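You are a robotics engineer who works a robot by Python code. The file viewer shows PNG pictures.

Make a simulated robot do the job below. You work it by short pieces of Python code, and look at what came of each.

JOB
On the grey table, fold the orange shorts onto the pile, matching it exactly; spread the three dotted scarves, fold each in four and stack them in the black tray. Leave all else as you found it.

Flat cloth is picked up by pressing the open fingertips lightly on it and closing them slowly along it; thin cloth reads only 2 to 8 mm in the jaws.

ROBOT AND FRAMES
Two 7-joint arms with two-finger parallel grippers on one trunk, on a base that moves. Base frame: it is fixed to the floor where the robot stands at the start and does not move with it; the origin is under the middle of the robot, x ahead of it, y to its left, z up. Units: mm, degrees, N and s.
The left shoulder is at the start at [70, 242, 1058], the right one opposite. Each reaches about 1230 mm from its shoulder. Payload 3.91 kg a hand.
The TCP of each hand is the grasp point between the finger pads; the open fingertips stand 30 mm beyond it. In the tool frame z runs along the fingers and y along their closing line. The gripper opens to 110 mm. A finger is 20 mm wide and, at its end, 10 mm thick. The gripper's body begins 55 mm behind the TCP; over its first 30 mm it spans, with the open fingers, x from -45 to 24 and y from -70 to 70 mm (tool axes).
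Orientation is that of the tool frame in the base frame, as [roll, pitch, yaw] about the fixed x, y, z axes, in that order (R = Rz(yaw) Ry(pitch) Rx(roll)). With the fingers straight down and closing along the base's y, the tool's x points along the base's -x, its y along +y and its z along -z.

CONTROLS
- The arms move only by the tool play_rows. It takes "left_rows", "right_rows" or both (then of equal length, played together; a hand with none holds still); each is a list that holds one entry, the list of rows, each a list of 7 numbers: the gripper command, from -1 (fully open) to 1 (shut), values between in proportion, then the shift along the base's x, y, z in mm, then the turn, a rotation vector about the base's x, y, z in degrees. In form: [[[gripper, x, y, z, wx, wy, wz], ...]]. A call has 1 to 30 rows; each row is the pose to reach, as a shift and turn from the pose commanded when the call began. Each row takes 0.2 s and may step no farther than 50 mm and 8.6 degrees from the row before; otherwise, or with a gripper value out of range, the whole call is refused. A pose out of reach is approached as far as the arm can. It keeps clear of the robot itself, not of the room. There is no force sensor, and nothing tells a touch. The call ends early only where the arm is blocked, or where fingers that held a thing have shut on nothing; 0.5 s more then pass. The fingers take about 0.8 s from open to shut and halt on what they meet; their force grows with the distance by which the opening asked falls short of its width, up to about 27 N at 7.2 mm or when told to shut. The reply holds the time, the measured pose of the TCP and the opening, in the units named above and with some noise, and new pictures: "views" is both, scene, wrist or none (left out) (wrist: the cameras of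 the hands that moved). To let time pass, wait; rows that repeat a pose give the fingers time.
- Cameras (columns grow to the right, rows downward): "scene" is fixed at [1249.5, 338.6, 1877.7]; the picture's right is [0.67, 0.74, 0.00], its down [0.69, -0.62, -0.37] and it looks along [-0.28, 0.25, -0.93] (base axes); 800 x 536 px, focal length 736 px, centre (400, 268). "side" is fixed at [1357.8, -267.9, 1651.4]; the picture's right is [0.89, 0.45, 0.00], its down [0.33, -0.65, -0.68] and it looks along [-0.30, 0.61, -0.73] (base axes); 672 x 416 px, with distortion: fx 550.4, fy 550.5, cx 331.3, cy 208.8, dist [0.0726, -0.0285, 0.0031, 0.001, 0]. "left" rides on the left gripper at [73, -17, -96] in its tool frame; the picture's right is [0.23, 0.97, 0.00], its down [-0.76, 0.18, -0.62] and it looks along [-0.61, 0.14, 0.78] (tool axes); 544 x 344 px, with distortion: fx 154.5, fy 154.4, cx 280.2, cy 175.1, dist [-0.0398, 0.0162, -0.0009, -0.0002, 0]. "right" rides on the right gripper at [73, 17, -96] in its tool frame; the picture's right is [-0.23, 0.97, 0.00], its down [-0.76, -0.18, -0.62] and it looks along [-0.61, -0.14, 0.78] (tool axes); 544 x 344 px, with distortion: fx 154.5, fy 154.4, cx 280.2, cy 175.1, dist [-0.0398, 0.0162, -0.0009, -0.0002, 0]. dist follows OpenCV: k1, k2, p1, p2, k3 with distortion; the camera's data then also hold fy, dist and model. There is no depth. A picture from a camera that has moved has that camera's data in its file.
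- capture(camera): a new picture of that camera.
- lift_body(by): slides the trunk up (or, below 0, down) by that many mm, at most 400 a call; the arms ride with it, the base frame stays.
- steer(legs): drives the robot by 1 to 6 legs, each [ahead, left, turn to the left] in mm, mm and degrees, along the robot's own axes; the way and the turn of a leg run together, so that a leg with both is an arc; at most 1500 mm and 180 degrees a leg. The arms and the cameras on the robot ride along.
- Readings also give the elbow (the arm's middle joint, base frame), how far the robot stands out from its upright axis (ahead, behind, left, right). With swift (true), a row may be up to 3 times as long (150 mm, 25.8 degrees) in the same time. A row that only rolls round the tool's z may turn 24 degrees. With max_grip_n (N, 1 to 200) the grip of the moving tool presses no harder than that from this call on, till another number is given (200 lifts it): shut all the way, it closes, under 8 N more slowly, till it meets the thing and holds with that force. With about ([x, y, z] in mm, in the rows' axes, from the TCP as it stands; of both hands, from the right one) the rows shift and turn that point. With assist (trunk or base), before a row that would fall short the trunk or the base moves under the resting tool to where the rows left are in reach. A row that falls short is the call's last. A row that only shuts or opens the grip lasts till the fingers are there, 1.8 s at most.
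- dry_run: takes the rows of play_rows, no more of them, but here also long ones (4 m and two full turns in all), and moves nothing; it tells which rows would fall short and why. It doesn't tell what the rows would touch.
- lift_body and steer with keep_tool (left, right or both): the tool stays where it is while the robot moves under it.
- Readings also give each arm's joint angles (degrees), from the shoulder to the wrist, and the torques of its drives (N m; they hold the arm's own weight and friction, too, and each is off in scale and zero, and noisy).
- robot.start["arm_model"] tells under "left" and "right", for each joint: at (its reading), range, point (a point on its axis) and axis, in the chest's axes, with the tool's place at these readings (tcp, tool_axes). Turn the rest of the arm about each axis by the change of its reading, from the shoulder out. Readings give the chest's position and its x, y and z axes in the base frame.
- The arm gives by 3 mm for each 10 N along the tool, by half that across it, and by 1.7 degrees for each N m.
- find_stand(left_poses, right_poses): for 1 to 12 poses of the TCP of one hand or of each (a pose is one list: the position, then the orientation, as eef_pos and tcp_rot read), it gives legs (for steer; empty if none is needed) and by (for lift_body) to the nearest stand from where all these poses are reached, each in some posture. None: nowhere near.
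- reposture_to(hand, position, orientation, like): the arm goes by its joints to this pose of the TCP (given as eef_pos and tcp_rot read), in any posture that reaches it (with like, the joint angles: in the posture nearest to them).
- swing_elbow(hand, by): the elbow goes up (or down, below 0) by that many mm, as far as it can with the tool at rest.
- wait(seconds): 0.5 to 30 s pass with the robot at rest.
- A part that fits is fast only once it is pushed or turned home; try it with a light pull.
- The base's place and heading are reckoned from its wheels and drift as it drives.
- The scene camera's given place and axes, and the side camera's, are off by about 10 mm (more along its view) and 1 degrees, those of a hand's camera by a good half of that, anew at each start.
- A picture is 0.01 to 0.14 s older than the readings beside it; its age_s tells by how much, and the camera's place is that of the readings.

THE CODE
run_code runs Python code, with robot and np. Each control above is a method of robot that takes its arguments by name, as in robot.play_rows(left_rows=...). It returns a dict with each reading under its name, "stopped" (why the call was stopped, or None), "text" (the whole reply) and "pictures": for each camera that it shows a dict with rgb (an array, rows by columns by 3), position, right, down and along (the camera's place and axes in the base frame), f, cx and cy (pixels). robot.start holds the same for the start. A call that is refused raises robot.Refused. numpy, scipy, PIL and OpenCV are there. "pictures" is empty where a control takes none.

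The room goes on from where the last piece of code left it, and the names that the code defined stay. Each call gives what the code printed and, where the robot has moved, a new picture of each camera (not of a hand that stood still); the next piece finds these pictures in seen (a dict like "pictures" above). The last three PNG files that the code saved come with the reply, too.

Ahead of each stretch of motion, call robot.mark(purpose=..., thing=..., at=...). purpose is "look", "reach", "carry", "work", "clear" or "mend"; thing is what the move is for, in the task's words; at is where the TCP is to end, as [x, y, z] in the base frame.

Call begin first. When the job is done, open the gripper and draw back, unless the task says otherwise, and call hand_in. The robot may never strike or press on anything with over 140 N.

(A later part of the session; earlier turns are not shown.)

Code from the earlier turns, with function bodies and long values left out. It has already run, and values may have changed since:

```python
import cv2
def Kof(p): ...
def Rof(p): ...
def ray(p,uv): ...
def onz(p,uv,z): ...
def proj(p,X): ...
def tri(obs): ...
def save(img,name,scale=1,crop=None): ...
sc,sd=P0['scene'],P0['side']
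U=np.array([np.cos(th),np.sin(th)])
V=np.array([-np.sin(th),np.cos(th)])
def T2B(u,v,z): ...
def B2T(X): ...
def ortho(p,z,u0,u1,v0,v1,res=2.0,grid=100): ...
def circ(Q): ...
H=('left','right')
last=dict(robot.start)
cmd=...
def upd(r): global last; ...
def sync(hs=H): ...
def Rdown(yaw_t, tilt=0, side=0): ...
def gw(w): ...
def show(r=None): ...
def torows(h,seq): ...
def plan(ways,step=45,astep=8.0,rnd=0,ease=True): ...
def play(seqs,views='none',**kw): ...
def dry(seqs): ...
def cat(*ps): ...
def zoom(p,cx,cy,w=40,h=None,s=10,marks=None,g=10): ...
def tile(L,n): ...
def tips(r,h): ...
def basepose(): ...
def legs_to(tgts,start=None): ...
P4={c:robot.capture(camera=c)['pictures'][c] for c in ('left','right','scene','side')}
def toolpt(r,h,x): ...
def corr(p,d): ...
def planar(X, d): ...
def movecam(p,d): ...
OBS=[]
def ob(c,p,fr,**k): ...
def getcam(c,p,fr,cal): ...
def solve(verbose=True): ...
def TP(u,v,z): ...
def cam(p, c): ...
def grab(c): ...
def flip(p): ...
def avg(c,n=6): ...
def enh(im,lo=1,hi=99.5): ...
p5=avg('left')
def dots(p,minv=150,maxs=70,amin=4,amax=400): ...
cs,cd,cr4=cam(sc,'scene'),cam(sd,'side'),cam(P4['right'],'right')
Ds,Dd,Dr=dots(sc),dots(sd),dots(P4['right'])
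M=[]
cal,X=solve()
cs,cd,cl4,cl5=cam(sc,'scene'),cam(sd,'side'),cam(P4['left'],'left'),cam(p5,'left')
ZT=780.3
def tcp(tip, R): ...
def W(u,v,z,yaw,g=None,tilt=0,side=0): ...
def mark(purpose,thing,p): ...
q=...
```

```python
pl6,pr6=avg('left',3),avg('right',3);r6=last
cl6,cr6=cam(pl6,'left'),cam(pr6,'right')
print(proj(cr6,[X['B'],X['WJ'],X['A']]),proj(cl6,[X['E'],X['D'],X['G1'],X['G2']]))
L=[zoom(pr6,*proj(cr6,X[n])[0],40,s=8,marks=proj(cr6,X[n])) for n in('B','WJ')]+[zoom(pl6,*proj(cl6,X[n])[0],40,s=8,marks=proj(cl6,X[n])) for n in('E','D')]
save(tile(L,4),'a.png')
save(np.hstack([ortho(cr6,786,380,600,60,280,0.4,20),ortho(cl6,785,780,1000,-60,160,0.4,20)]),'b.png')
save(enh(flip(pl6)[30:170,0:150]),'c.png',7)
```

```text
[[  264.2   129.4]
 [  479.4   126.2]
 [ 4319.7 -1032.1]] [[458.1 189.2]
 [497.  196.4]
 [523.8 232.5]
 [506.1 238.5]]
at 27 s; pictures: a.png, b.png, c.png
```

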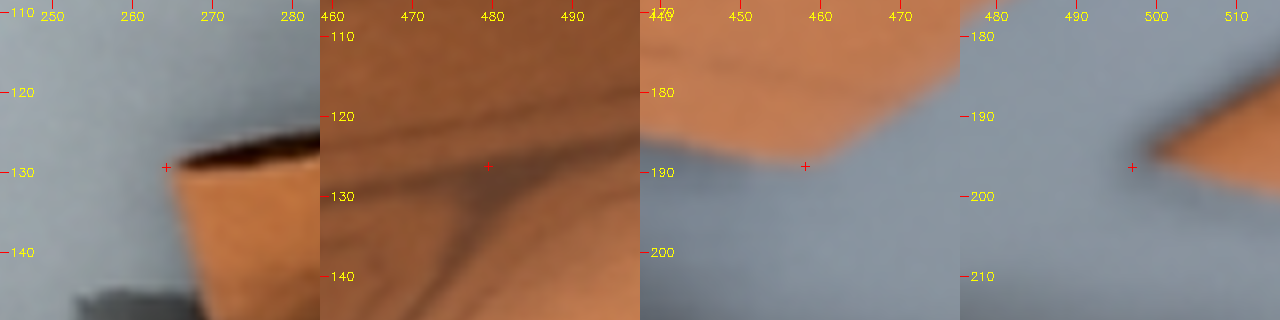

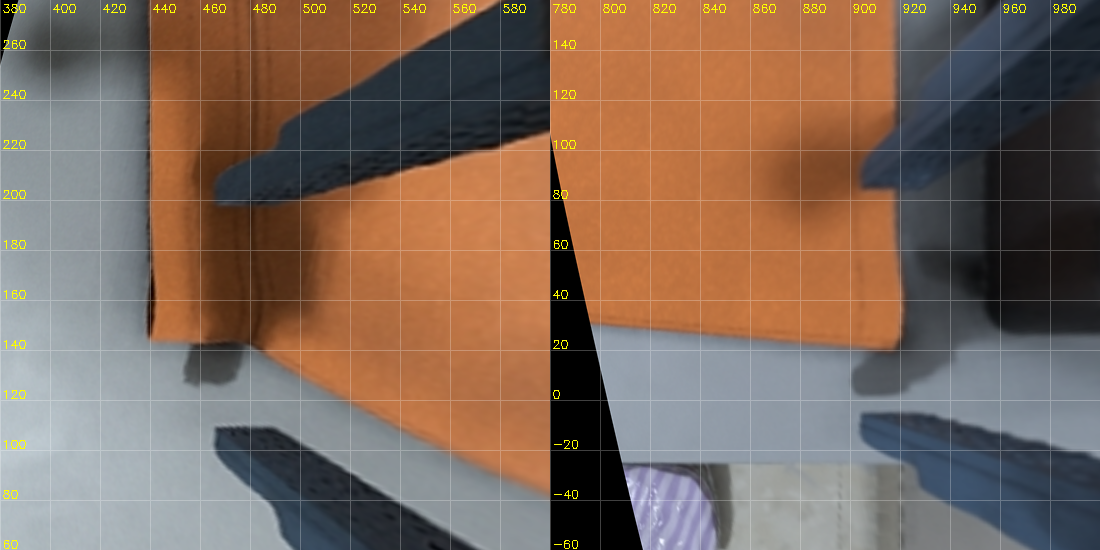

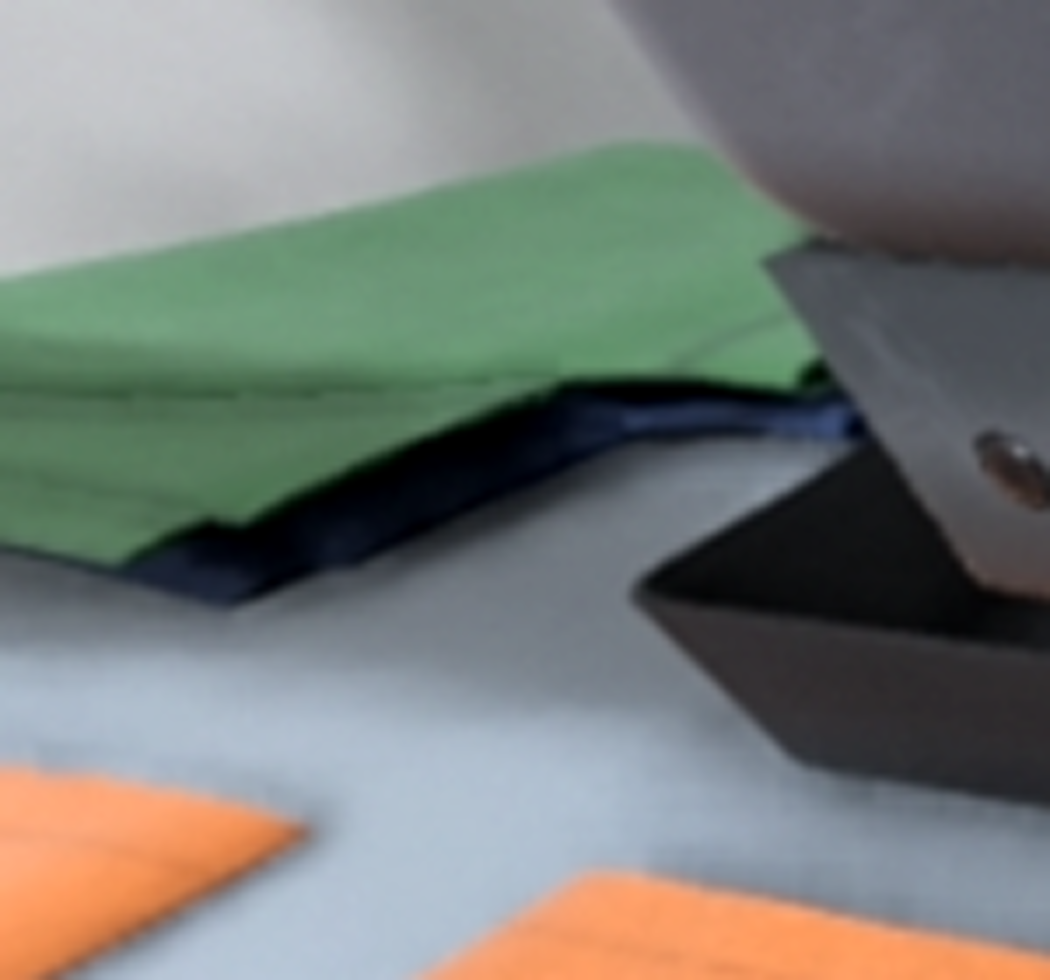

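```python
ob('right',pr6,4,B=(265.3,129.8),WJ=(479.5,127.3,1.0));ob('left',pl6,4,E=(459.5,189,1.0),D=(499,194.5,1.0))
rr=robot.capture(camera='left');print([k for k in rr])
tq0={h:np.array(last[h+'_joint torques']) for h in H}
mark('reach','far waist corner and far hem corner of the orange shorts',W(900,35,ZT,0)[0])
q=plan({'left':[W(900,35,ZT+6,0),W(900,35,ZT,0)],'right':[W(460,156,ZT+6,0),W(460,156,ZT,0)]},step=[15,4])
r=play(q);show()
for h in H: print(h,np.array(last[h+'_joint torques'])-tq0[h])
```

```text
['stopped', 'text', 'taken', 'pictures']
stopped: None clock 28.4 base [ 408.1 1069. ] -90.9 out [1080.0, 270.0, 590.0, 400.0] chest z 1207.4
  left T [900.1  34.5 813.2] rot [179.9, -0.2, -163.3] w 70.8 elbowT [ 880.9  545.3 1019. ] j [63.8, 29.2, -42.0, 40.2, 49.7, -92.0, 90.9] err [ 0.3 -0.4  2.9]
  right T [460.2 156.3 813.5] rot [179.9, 0.1, -163.0] w 70.8 elbowT [  75.2  482.1 1088. ] j [77.1, 12.1, -90.4, 67.0, 79.3, -81.7, -35.3] err [0.1 0.3 3.2]
left [-5.5 -1.3 -4.2 -4.2 -0.1  0.2 -0.1]
right [-6.  -2.2 -3.1  0.9  0.  -0.4 -0.2]
at 28 s; pictures: scene, right, left, side
```

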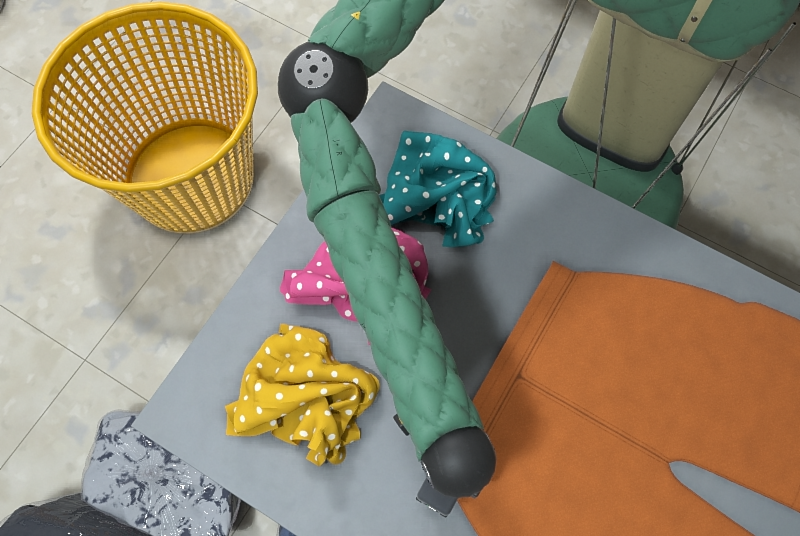

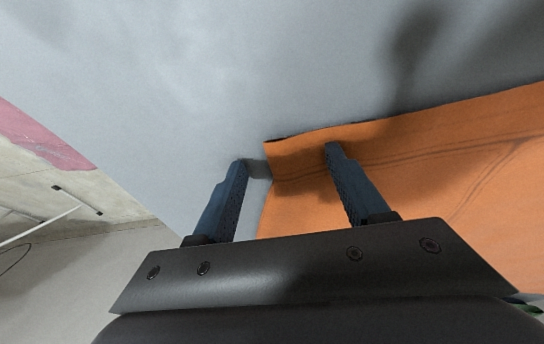

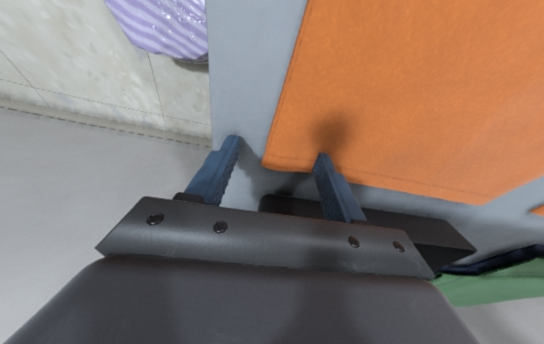

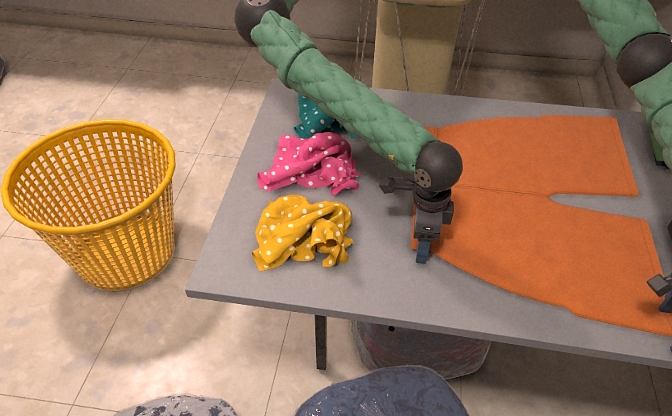

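```python
def pinch(spec,w0,dw=8.,hold=1):
    """spec: {hand: shift vector (table frame uv) of the TCP per mm of half-closing}; builds slow closing rows"""
    ws=list(np.arange(w0-dw,13.9,-dw))
    seqs={}
    for h,d in spec.items():
        p0,R=cmd[h]['p'].copy(),cmd[h]['R'];D=np.r_[d[0]*U+d[1]*V,0]
        q=[(p0+D*(w0-w)/2,R,gw(w)) for w in ws]
        q+=[(p0+D*(w0-6)/2,R,1.0)]*(1+hold)
        seqs[h]=q
    return seqs
mark('reach','side seam of the orange shorts (pinch)',W(900,67,ZT,0)[0])
r=play(pinch({'left':(0,1),'right':(0,1)},70,hold=2));show()
save(np.hstack([zoom(grab('left'),280,150,160,140,s=4),zoom(grab('right'),290,150,160,140,s=4)]),'a.png')
```

```text
stopped: None clock 30.6 base [ 408.1 1069. ] -90.9 out [1050.0, 270.0, 620.0, 420.0] chest z 1207.4
  left T [899.2  66.3 813.3] rot [180.0, 0.0, -163.3] w 9.6 elbowT [917.8 576.9 997. ] j [59.6, 33.6, -42.2, 50.7, 51.9, -94.2, 95.4] err [-0.6 -0.9  3. ]
  right T [460.5 187.1 813.4] rot [179.8, 0.3, -163.0] w 6.6 elbowT [  55.5  486.  1088. ] j [77.1, 14.3, -91.2, 72.9, 79.2, -81.7, -31.4] err [ 0.8 -0.7  3.1]
at 31 s; pictures: scene, right, left, side, a.png
```

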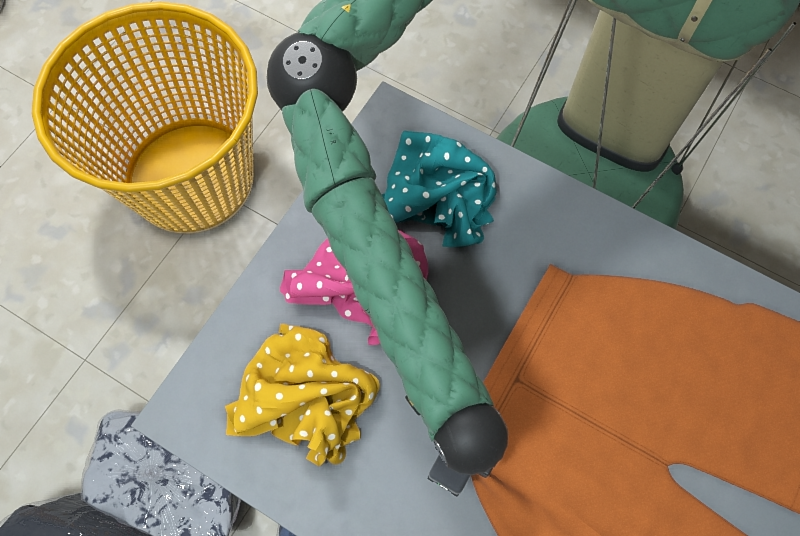

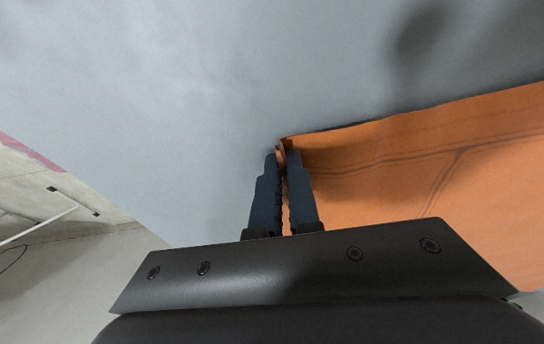

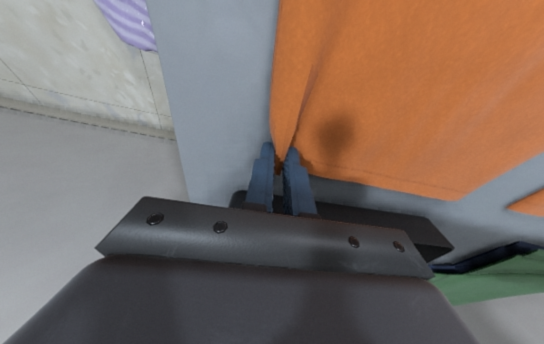

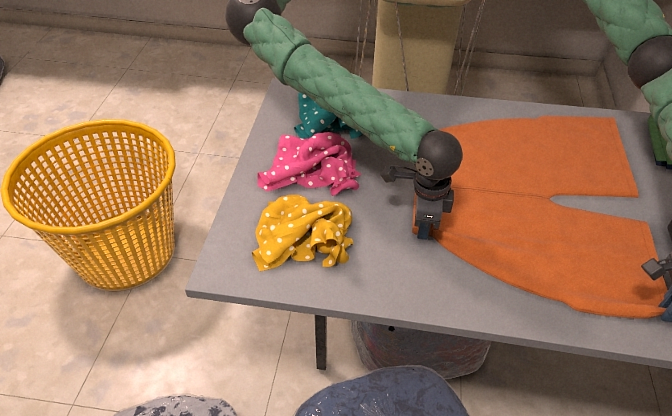

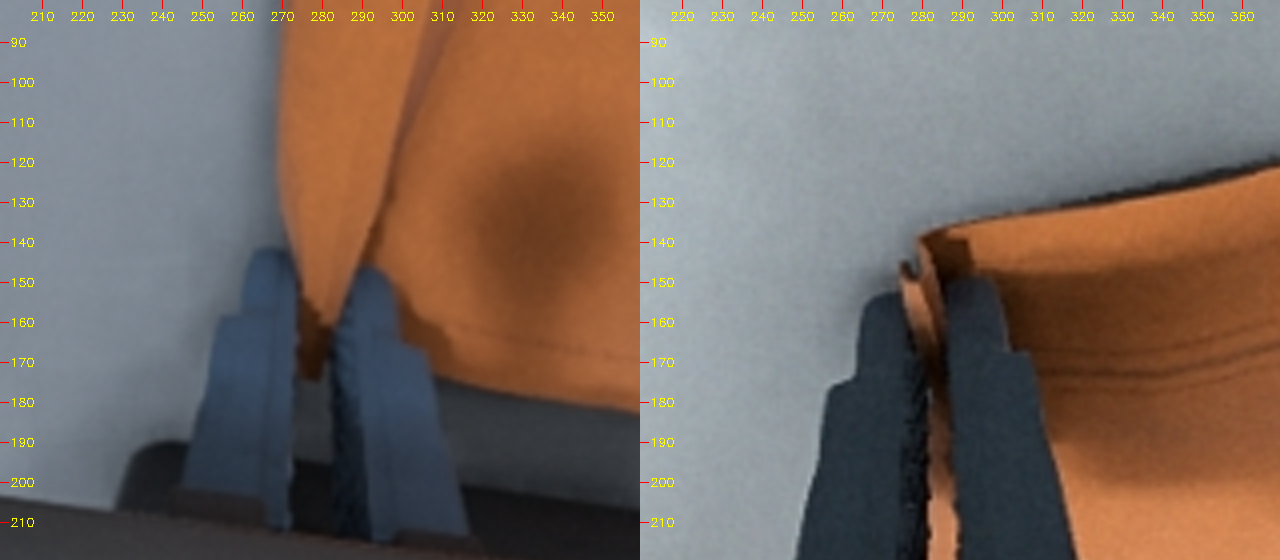

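```python
def tipT(h,meas=False):
    if meas: return B2T(toolpt(last,h,[0,0,30]))
    return B2T(cmd[h]['p']+cmd[h]['R'].apply([0,0,30]))
def arc(h,end,hgt,yaw,side_end=0,tilt_end=0,n=14,side0=0,tilt0=0,yaw0=None):
    s0=tipT(h);e=np.array(end,float);out=[]
    for f in np.linspace(0,1,n+1)[1:]:
        a=f*np.pi;k=(1-np.cos(a))/2;k=0.75*k+0.25*f
        p=s0+(e-s0)*k;p[2]+=hgt*np.sin(a)
        t=np.clip((f-0.3)/0.6,0,1);t=t*t*(3-2*t)
        out.append(W(*p,yaw if yaw0 is None else yaw0+(yaw-yaw0)*f,None,tilt0+(tilt_end-tilt0)*t,side0+(side_end-side0)*t))
    return out
wl=arc('left',(901,607,ZT+24),205,0,side_end=-38);wr=arc('right',(461,478,ZT+24),108,0,side_end=-38)
mark('work','orange shorts (fold leg on leg)',wl[-1][0])
q=plan({'left':wl,'right':wr},step=36);print(len(q['left']))
if dry(q): r=play(q);show()
```

```text
22
dry: every row is in reach
stopped: None clock 36.2 base [ 408.1 1069. ] -90.9 out [660.0, 270.0, 870.0, 500.0] chest z 1208.0
  left T [901.7 625.6 828.6] rot [-142.0, 0.1, -163.1] w 9.6 elbowT [1182.1 1034.6 1280. ] j [36.9, 102.9, -81.1, 141.0, 11.5, -39.3, 173.3] err [0.6 0.3 0.7]
  right T [461.2 497.6 829.9] rot [-142.1, -0.2, -162.9] w 5.4 elbowT [ -20.   509.1 1081. ] j [76.8, 22.4, -106.8, 126.6, 30.5, -92.6, 19.3] err [-0.1  1.1  2. ]
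at 36 s; pictures: scene, right, left, side
```

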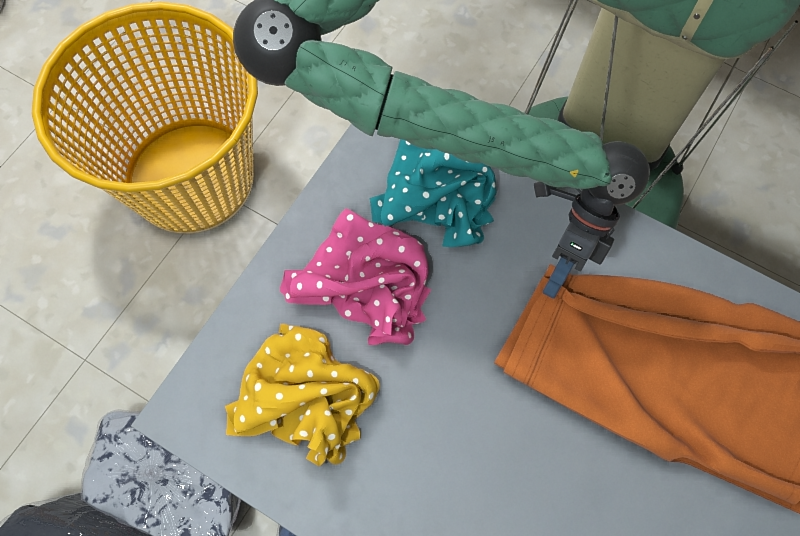

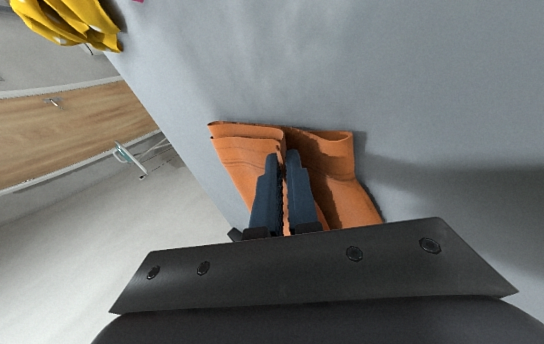

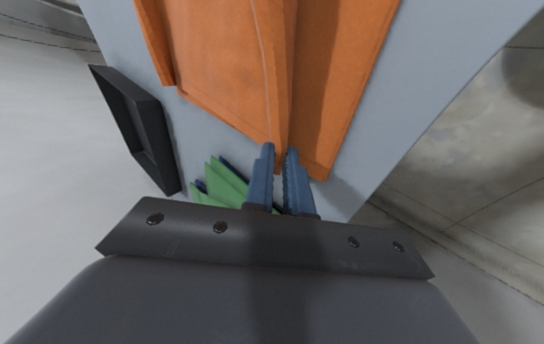

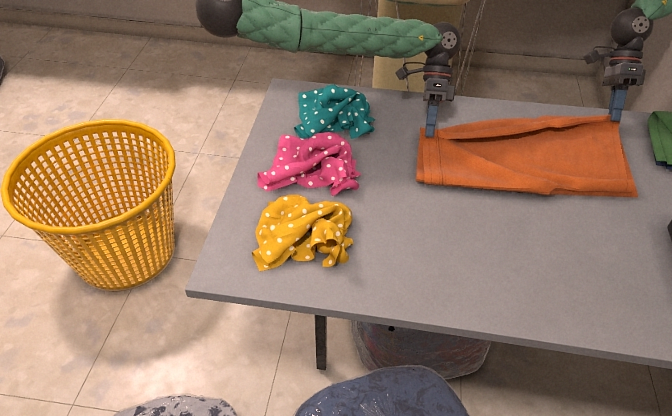

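```python
def views(u0,u1,v0,v1,z=None,res=0.6,grid=50,cams=('scene','side'),n=3,name='a.png',stack='v',e=False):
    z=ZT+5 if z is None else z
    ims=[]
    for c in cams:
        p=avg(c,n);im=ortho(cam(p,c),z,u0,u1,v0,v1,res,grid);ims.append(im)
    save(np.vstack(ims) if stack=='v' else np.hstack(ims),name)
views(400,1000,280,700,z=790,res=0.6)
save(np.hstack([zoom(avg('left',2),260,110,280,220,s=2.6,g=50),zoom(avg('right',2),290,160,280,220,s=2.6,g=50)]),'b.png')
```

```text
at 37 s; pictures: a.png, b.png
```

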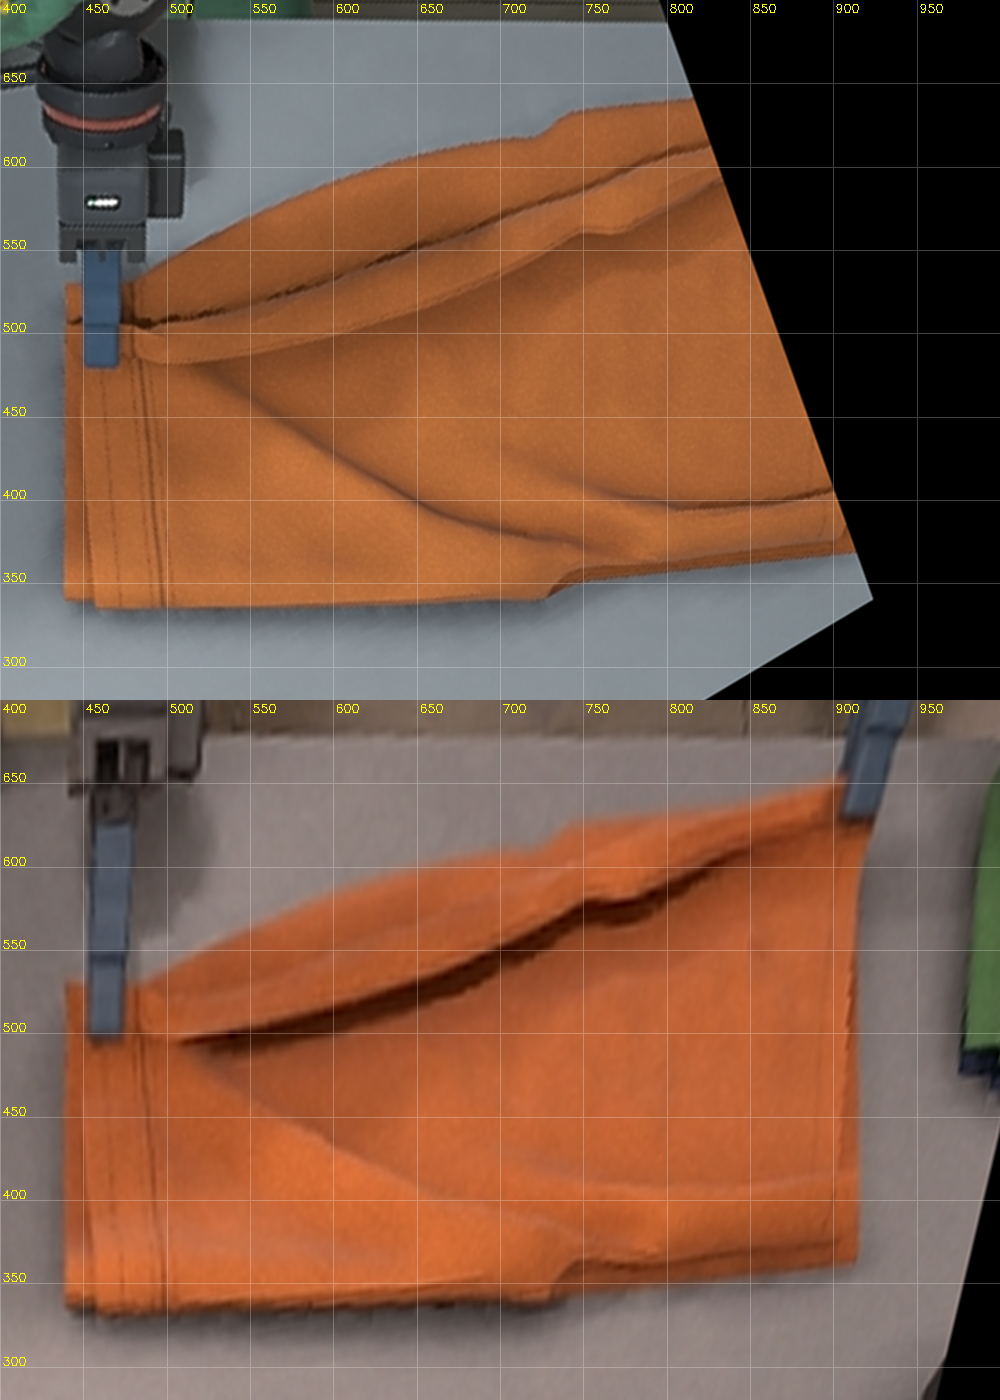

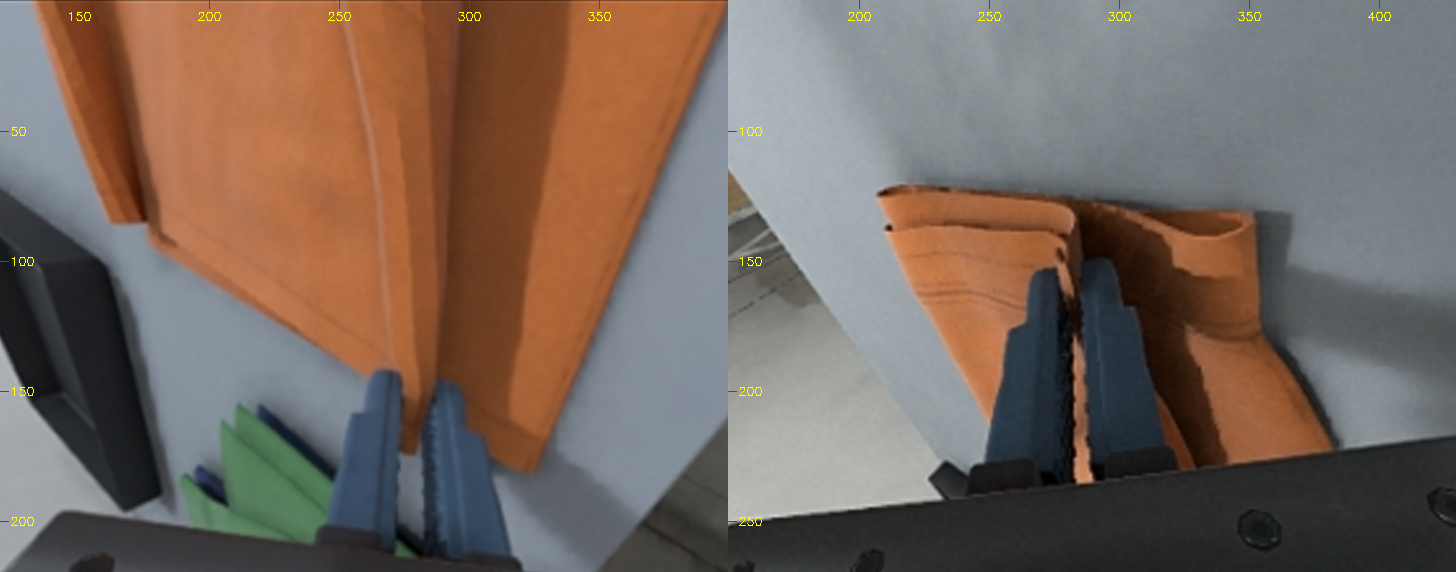

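```python
a,b=tipT('left'),tipT('right')
mark('clear','orange shorts',W(a[0],a[1]+75,ZT+110,0)[0])
def rel(t): return [W(t[0],t[1]+4,t[2]+2,0,gw(24),0,-38),W(t[0],t[1]+22,t[2]+6,0,gw(40),0,-38),W(t[0],t[1]+62,t[2]+16,0,gw(46),0,-34),W(t[0],t[1]+75,ZT+110,0,gw(70),0,-10)]
q=plan({'left':rel(a),'right':rel(b)},step=[2.5,12,25,40],rnd=0.4,ease=False)
if dry(q): r=play(q);show()
views(400,1000,280,700,z=790,res=0.6)
```

```text
dry: left hand would fall short: row 5, 6, 7, 8 (row 5: joint 4 at its end (1 is at the shoulder); short by 16.0 mm and 2.0 degrees; the last pose is in reach with the trunk moved by 50.0 mm; with assist the robot looks for a place from which the rows are in reach)
at 37 s; pictures: scene, side, a.png
```

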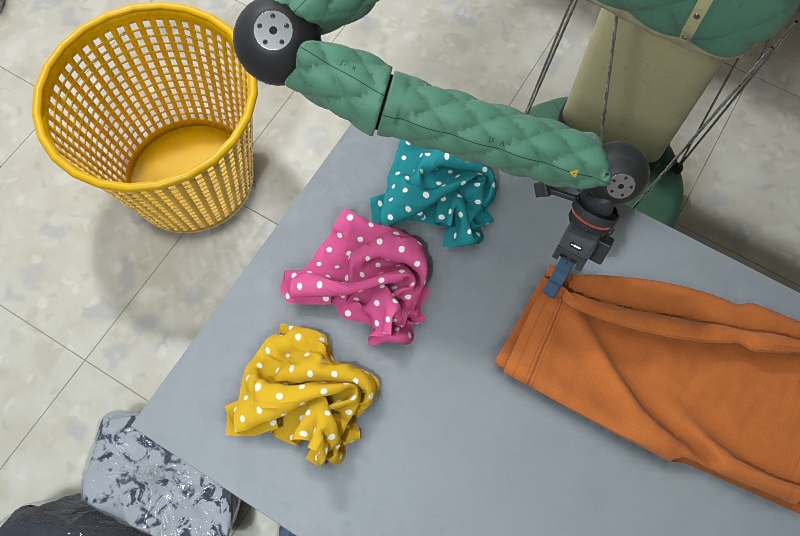

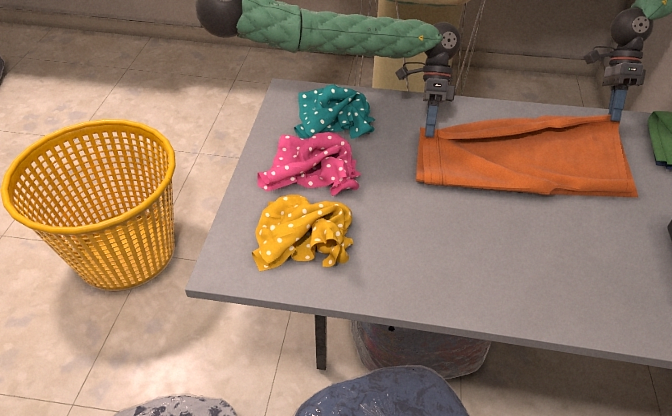

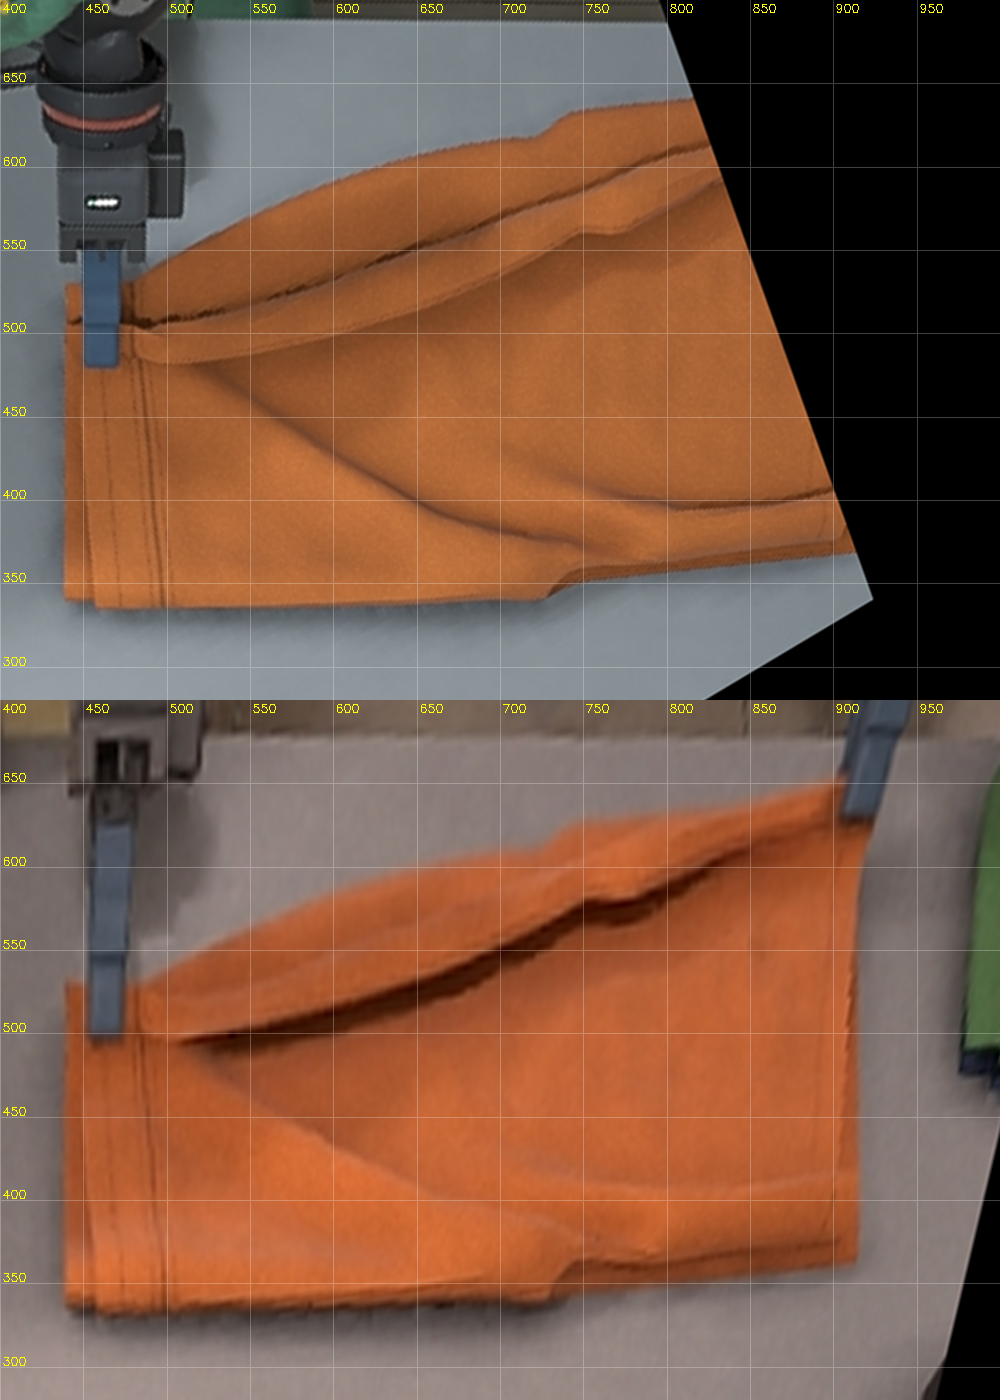

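```python
def rel(t,du=0): return [W(t[0],t[1]+4,t[2]+2,0,gw(24),0,-38),W(t[0],t[1]+22,t[2]+4,0,gw(40),0,-33),W(t[0],t[1]+62,t[2]+12,0,gw(46),0,-22),W(t[0]+du,t[1]+60,ZT+100,-20,gw(70),0,0)]
q=plan({'left':rel(a,15),'right':rel(b,-10)},step=[2.5,12,25,40],rnd=0.4,ease=False)
if dry(q):
    r=play(q);show()
    views(400,1000,280,700,z=790,res=0.6)
```

```text
dry: every row is in reach
stopped: None clock 39.4 base [ 408.1 1069. ] -90.9 out [640.0, 270.0, 860.0, 520.0] chest z 1207.7
  left T [917.3 666.5 910.8] rot [-180.0, -0.2, 176.7] w 69.6 elbowT [1168.  1029.5 1350. ] j [25.4, 108.7, -51.4, 139.4, 82.2, -61.1, 110.2] err [ 1.3 -0.1  0.5]
  right T [450.5 538.6 912. ] rot [179.9, 0.1, 177.0] w 70.4 elbowT [ -53.3  523.5 1076. ] j [74.5, 26.3, -87.2, 124.7, 75.9, -94.2, 26.6] err [-0.7  0.4  1.7]
at 39 s; pictures: scene, right, left, side, a.png
```

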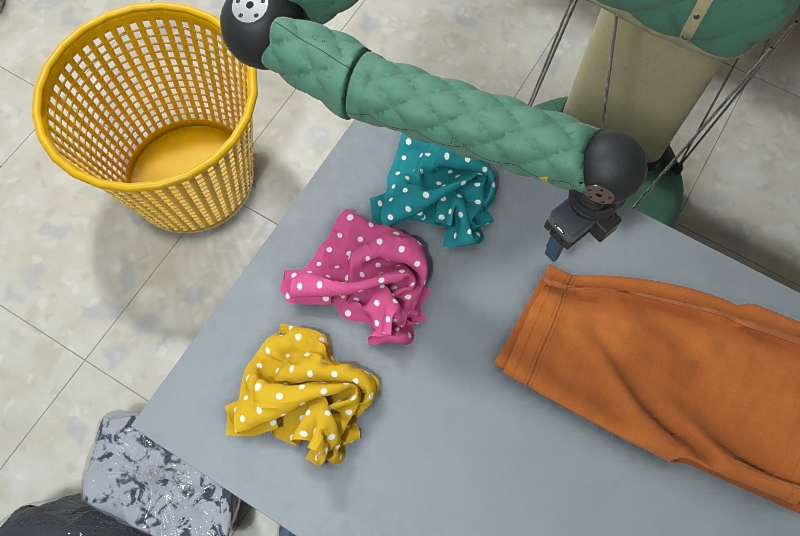

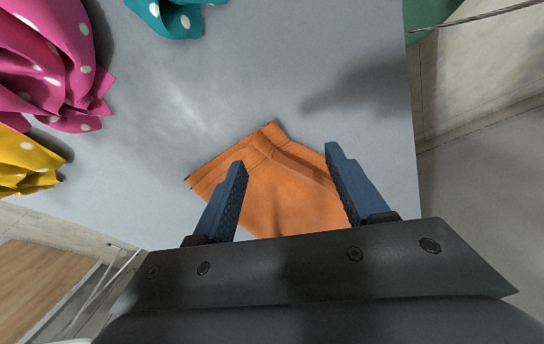

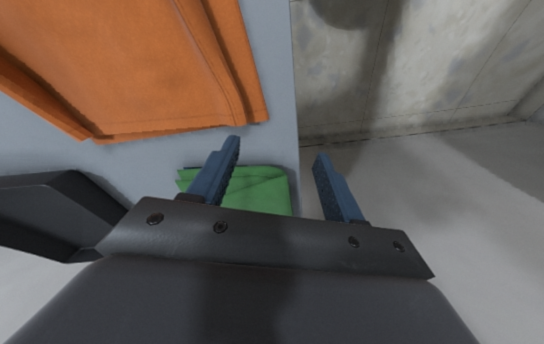

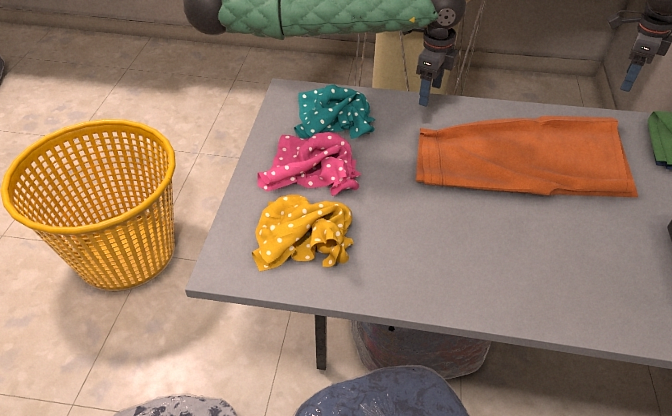

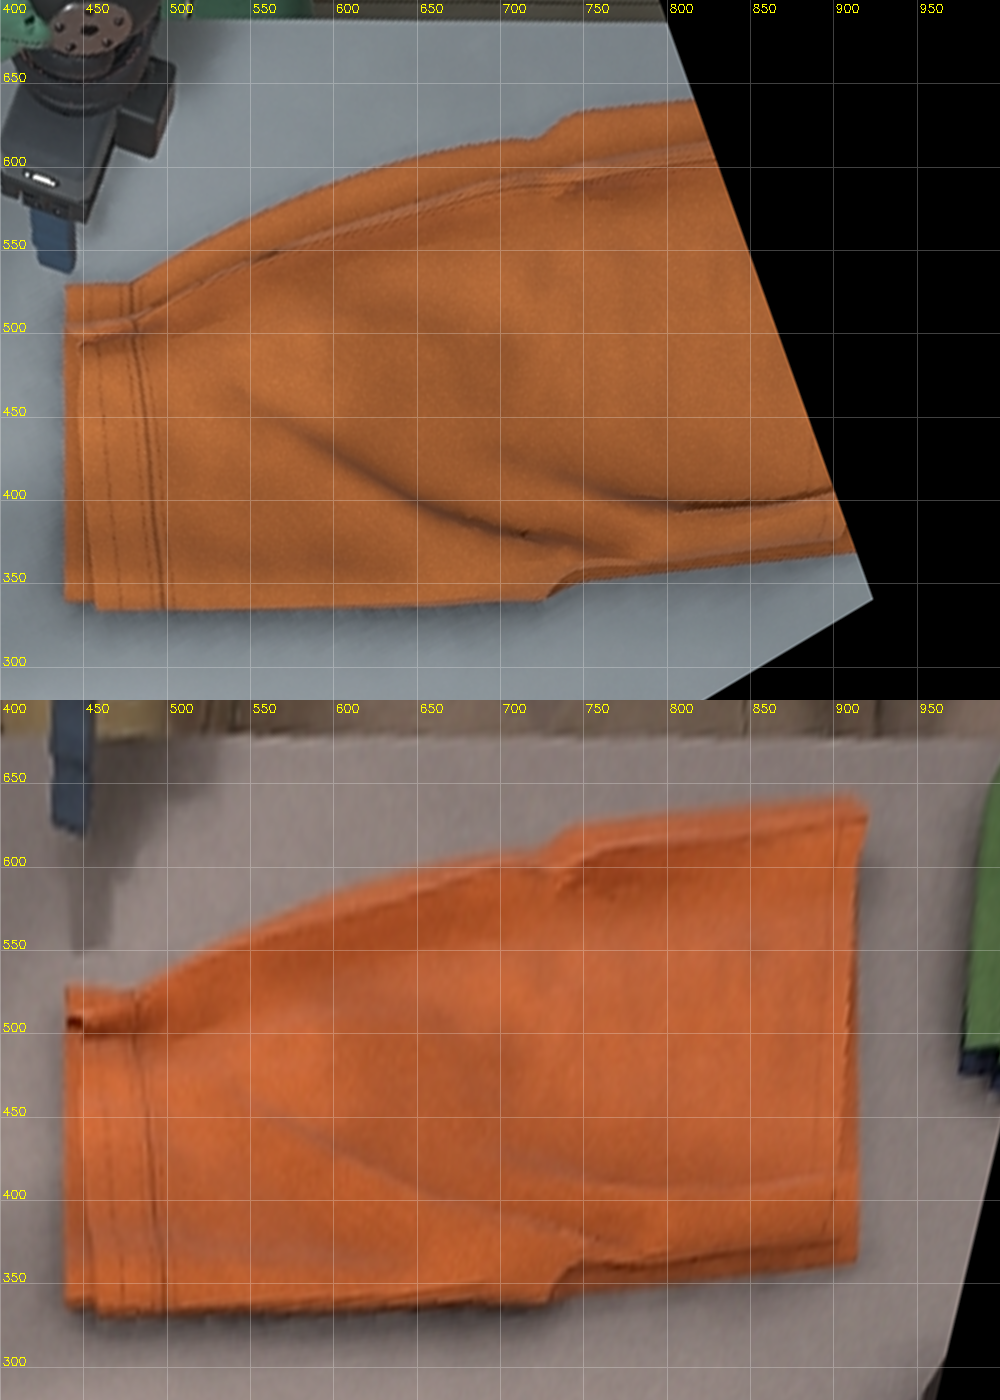

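```python
pl7,pr7=avg('left',4),avg('right',4)
save(enh(zoom(pl7,150,80,300,160,s=4.6,g=20)),'a.png')
save(enh(zoom(pr7,270,175,190,130,s=6,g=20)),'b.png')
save(np.vstack([enh(zoom(avg('side'),530,158,240,96,s=6,g=20)),enh(zoom(avg('scene'),640,320,320,128,s=4.5,g=20))]),'c.png')
```

```text
at 39 s; pictures: a.png, b.png, c.png
```

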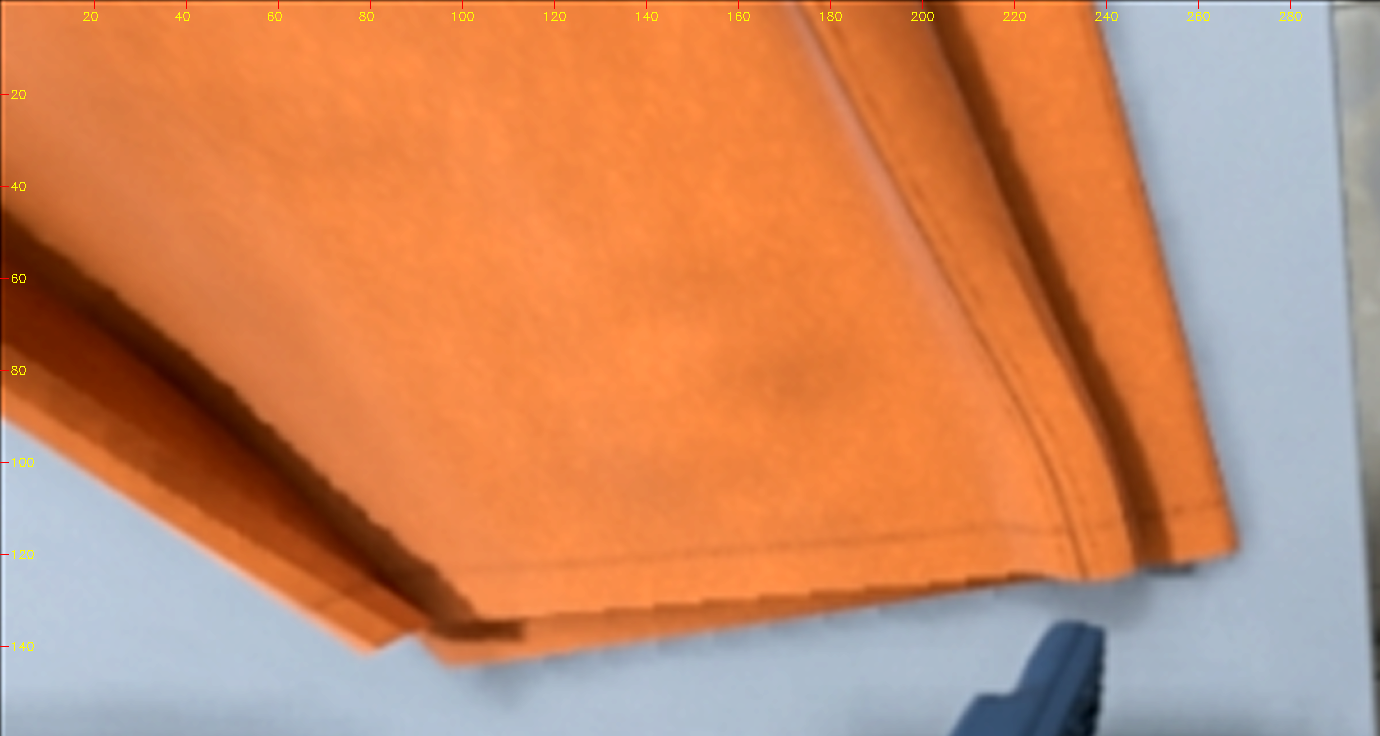

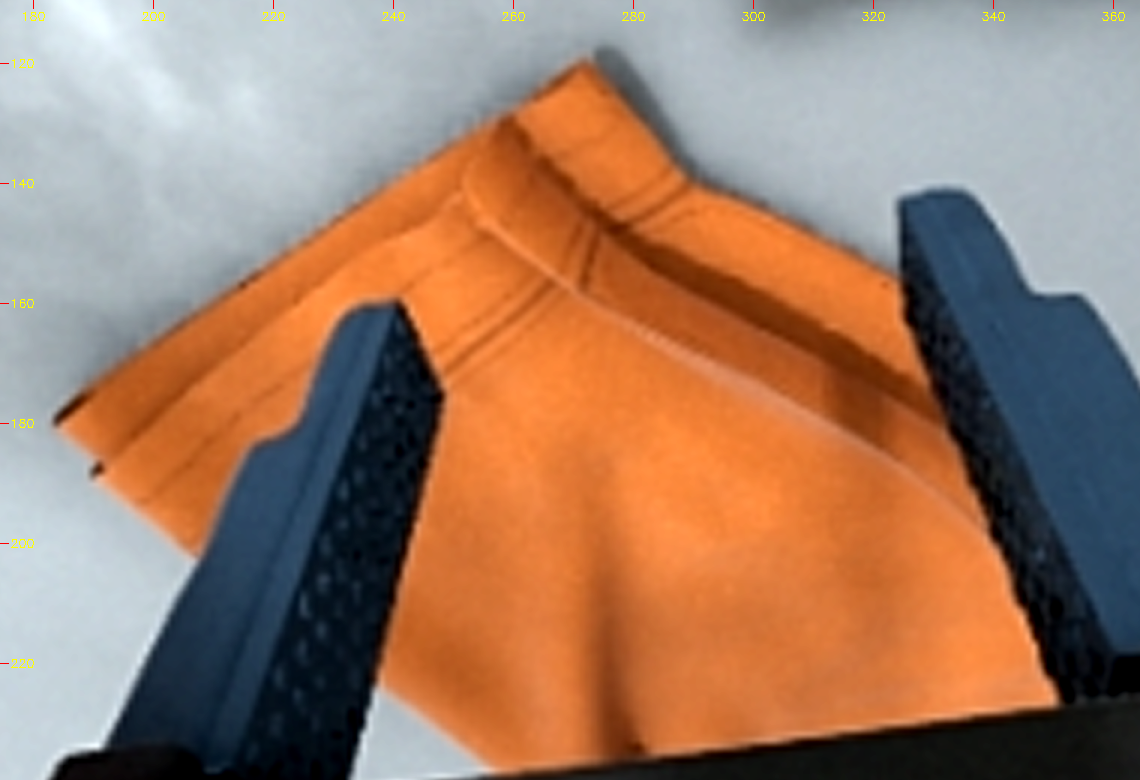

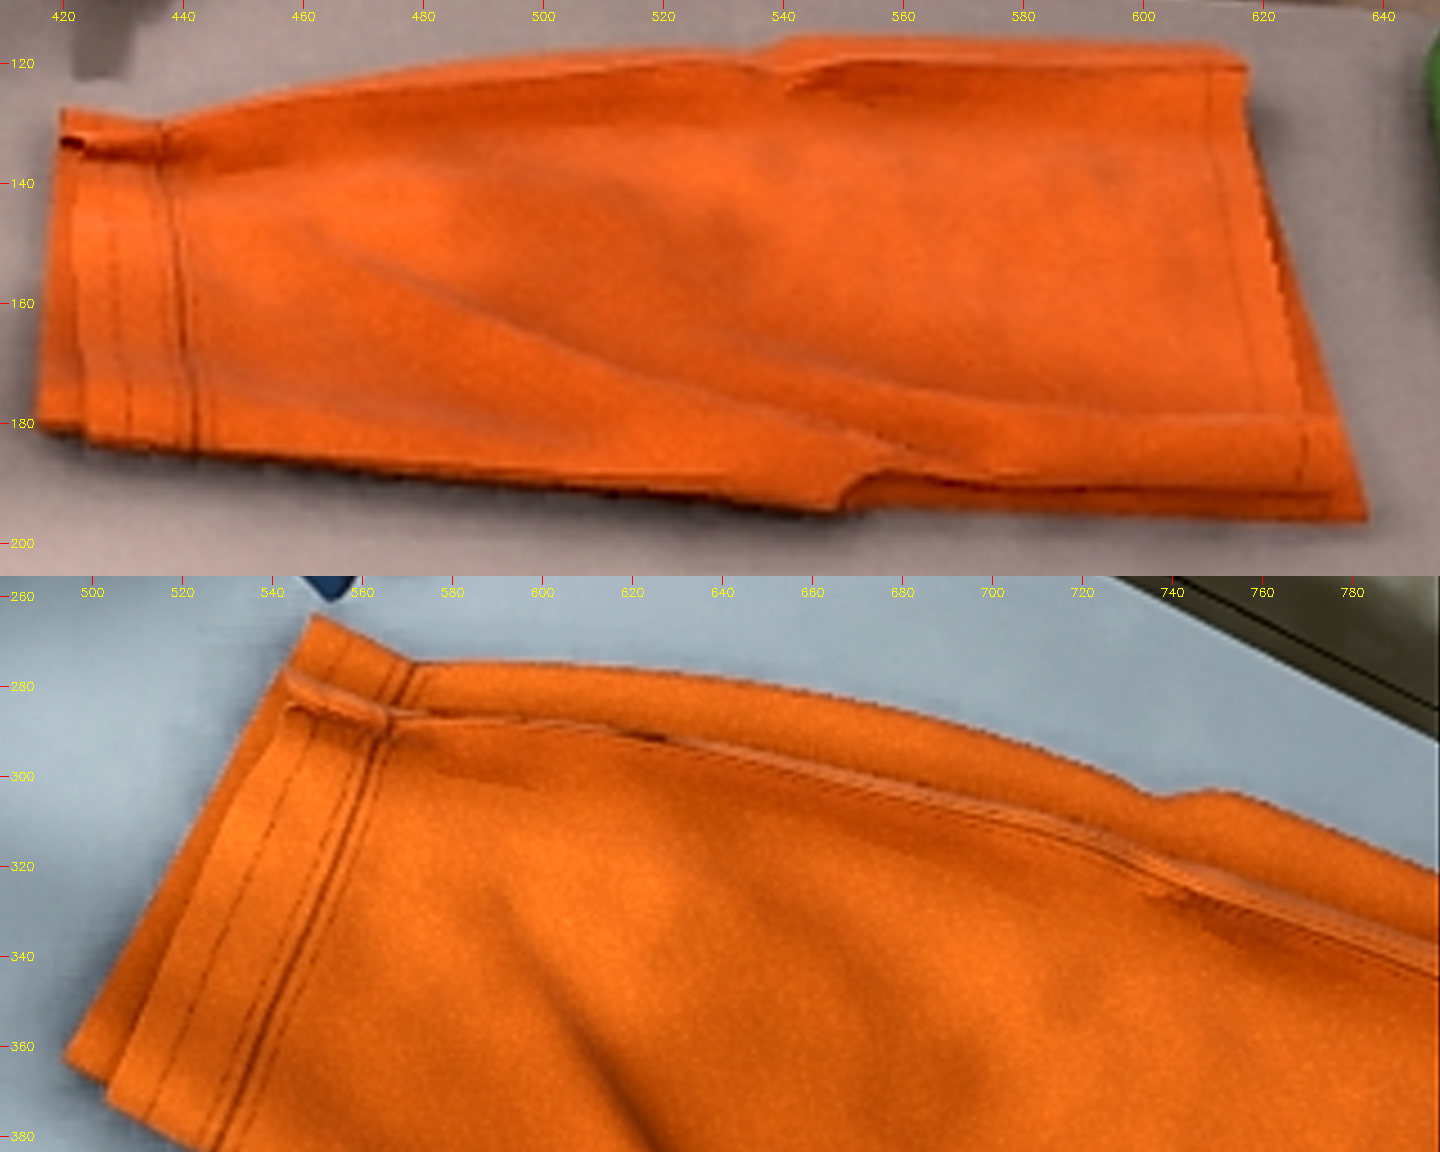

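```python
mark('work','orange shorts (smooth the top leg)',W(810,545,ZT+9,-90)[0])
q=plan({'left':[W(820,555,ZT+55,-85,gw(104)),W(810,545,ZT+22,-90,gw(104)),W(810,545,ZT+9,-90)],
        'right':[W(555,470,ZT+55,-85,gw(104)),W(562,462,ZT+22,-90,gw(104)),W(562,462,ZT+9,-90)]},step=[45,25,8],astep=8,rnd=0.5)
if dry(q):
    r=play(q);show()
```

```text
dry: every row is in reach
stopped: None clock 43.2 base [ 408.1 1069. ] -90.9 out [680.0, 270.0, 860.0, 400.0] chest z 1207.6
  left T [810.6 544.9 820.3] rot [179.9, 0.0, 106.8] w 103.6 elbowT [1163.4  898.1 1079. ] j [25.0, 76.1, -44.2, 129.9, 67.8, -84.3, 49.8] err [0.6 0.1 1. ]
  right T [561.7 463.1 820.8] rot [-180.0, 0.2, 107.1] w 103.4 elbowT [ 60.1 518.1 990. ] j [65.5, 13.8, -85.2, 105.3, 66.1, -94.5, 88.3] err [-0.6  1.   1.5]
at 43 s; pictures: scene, right, left, side
```

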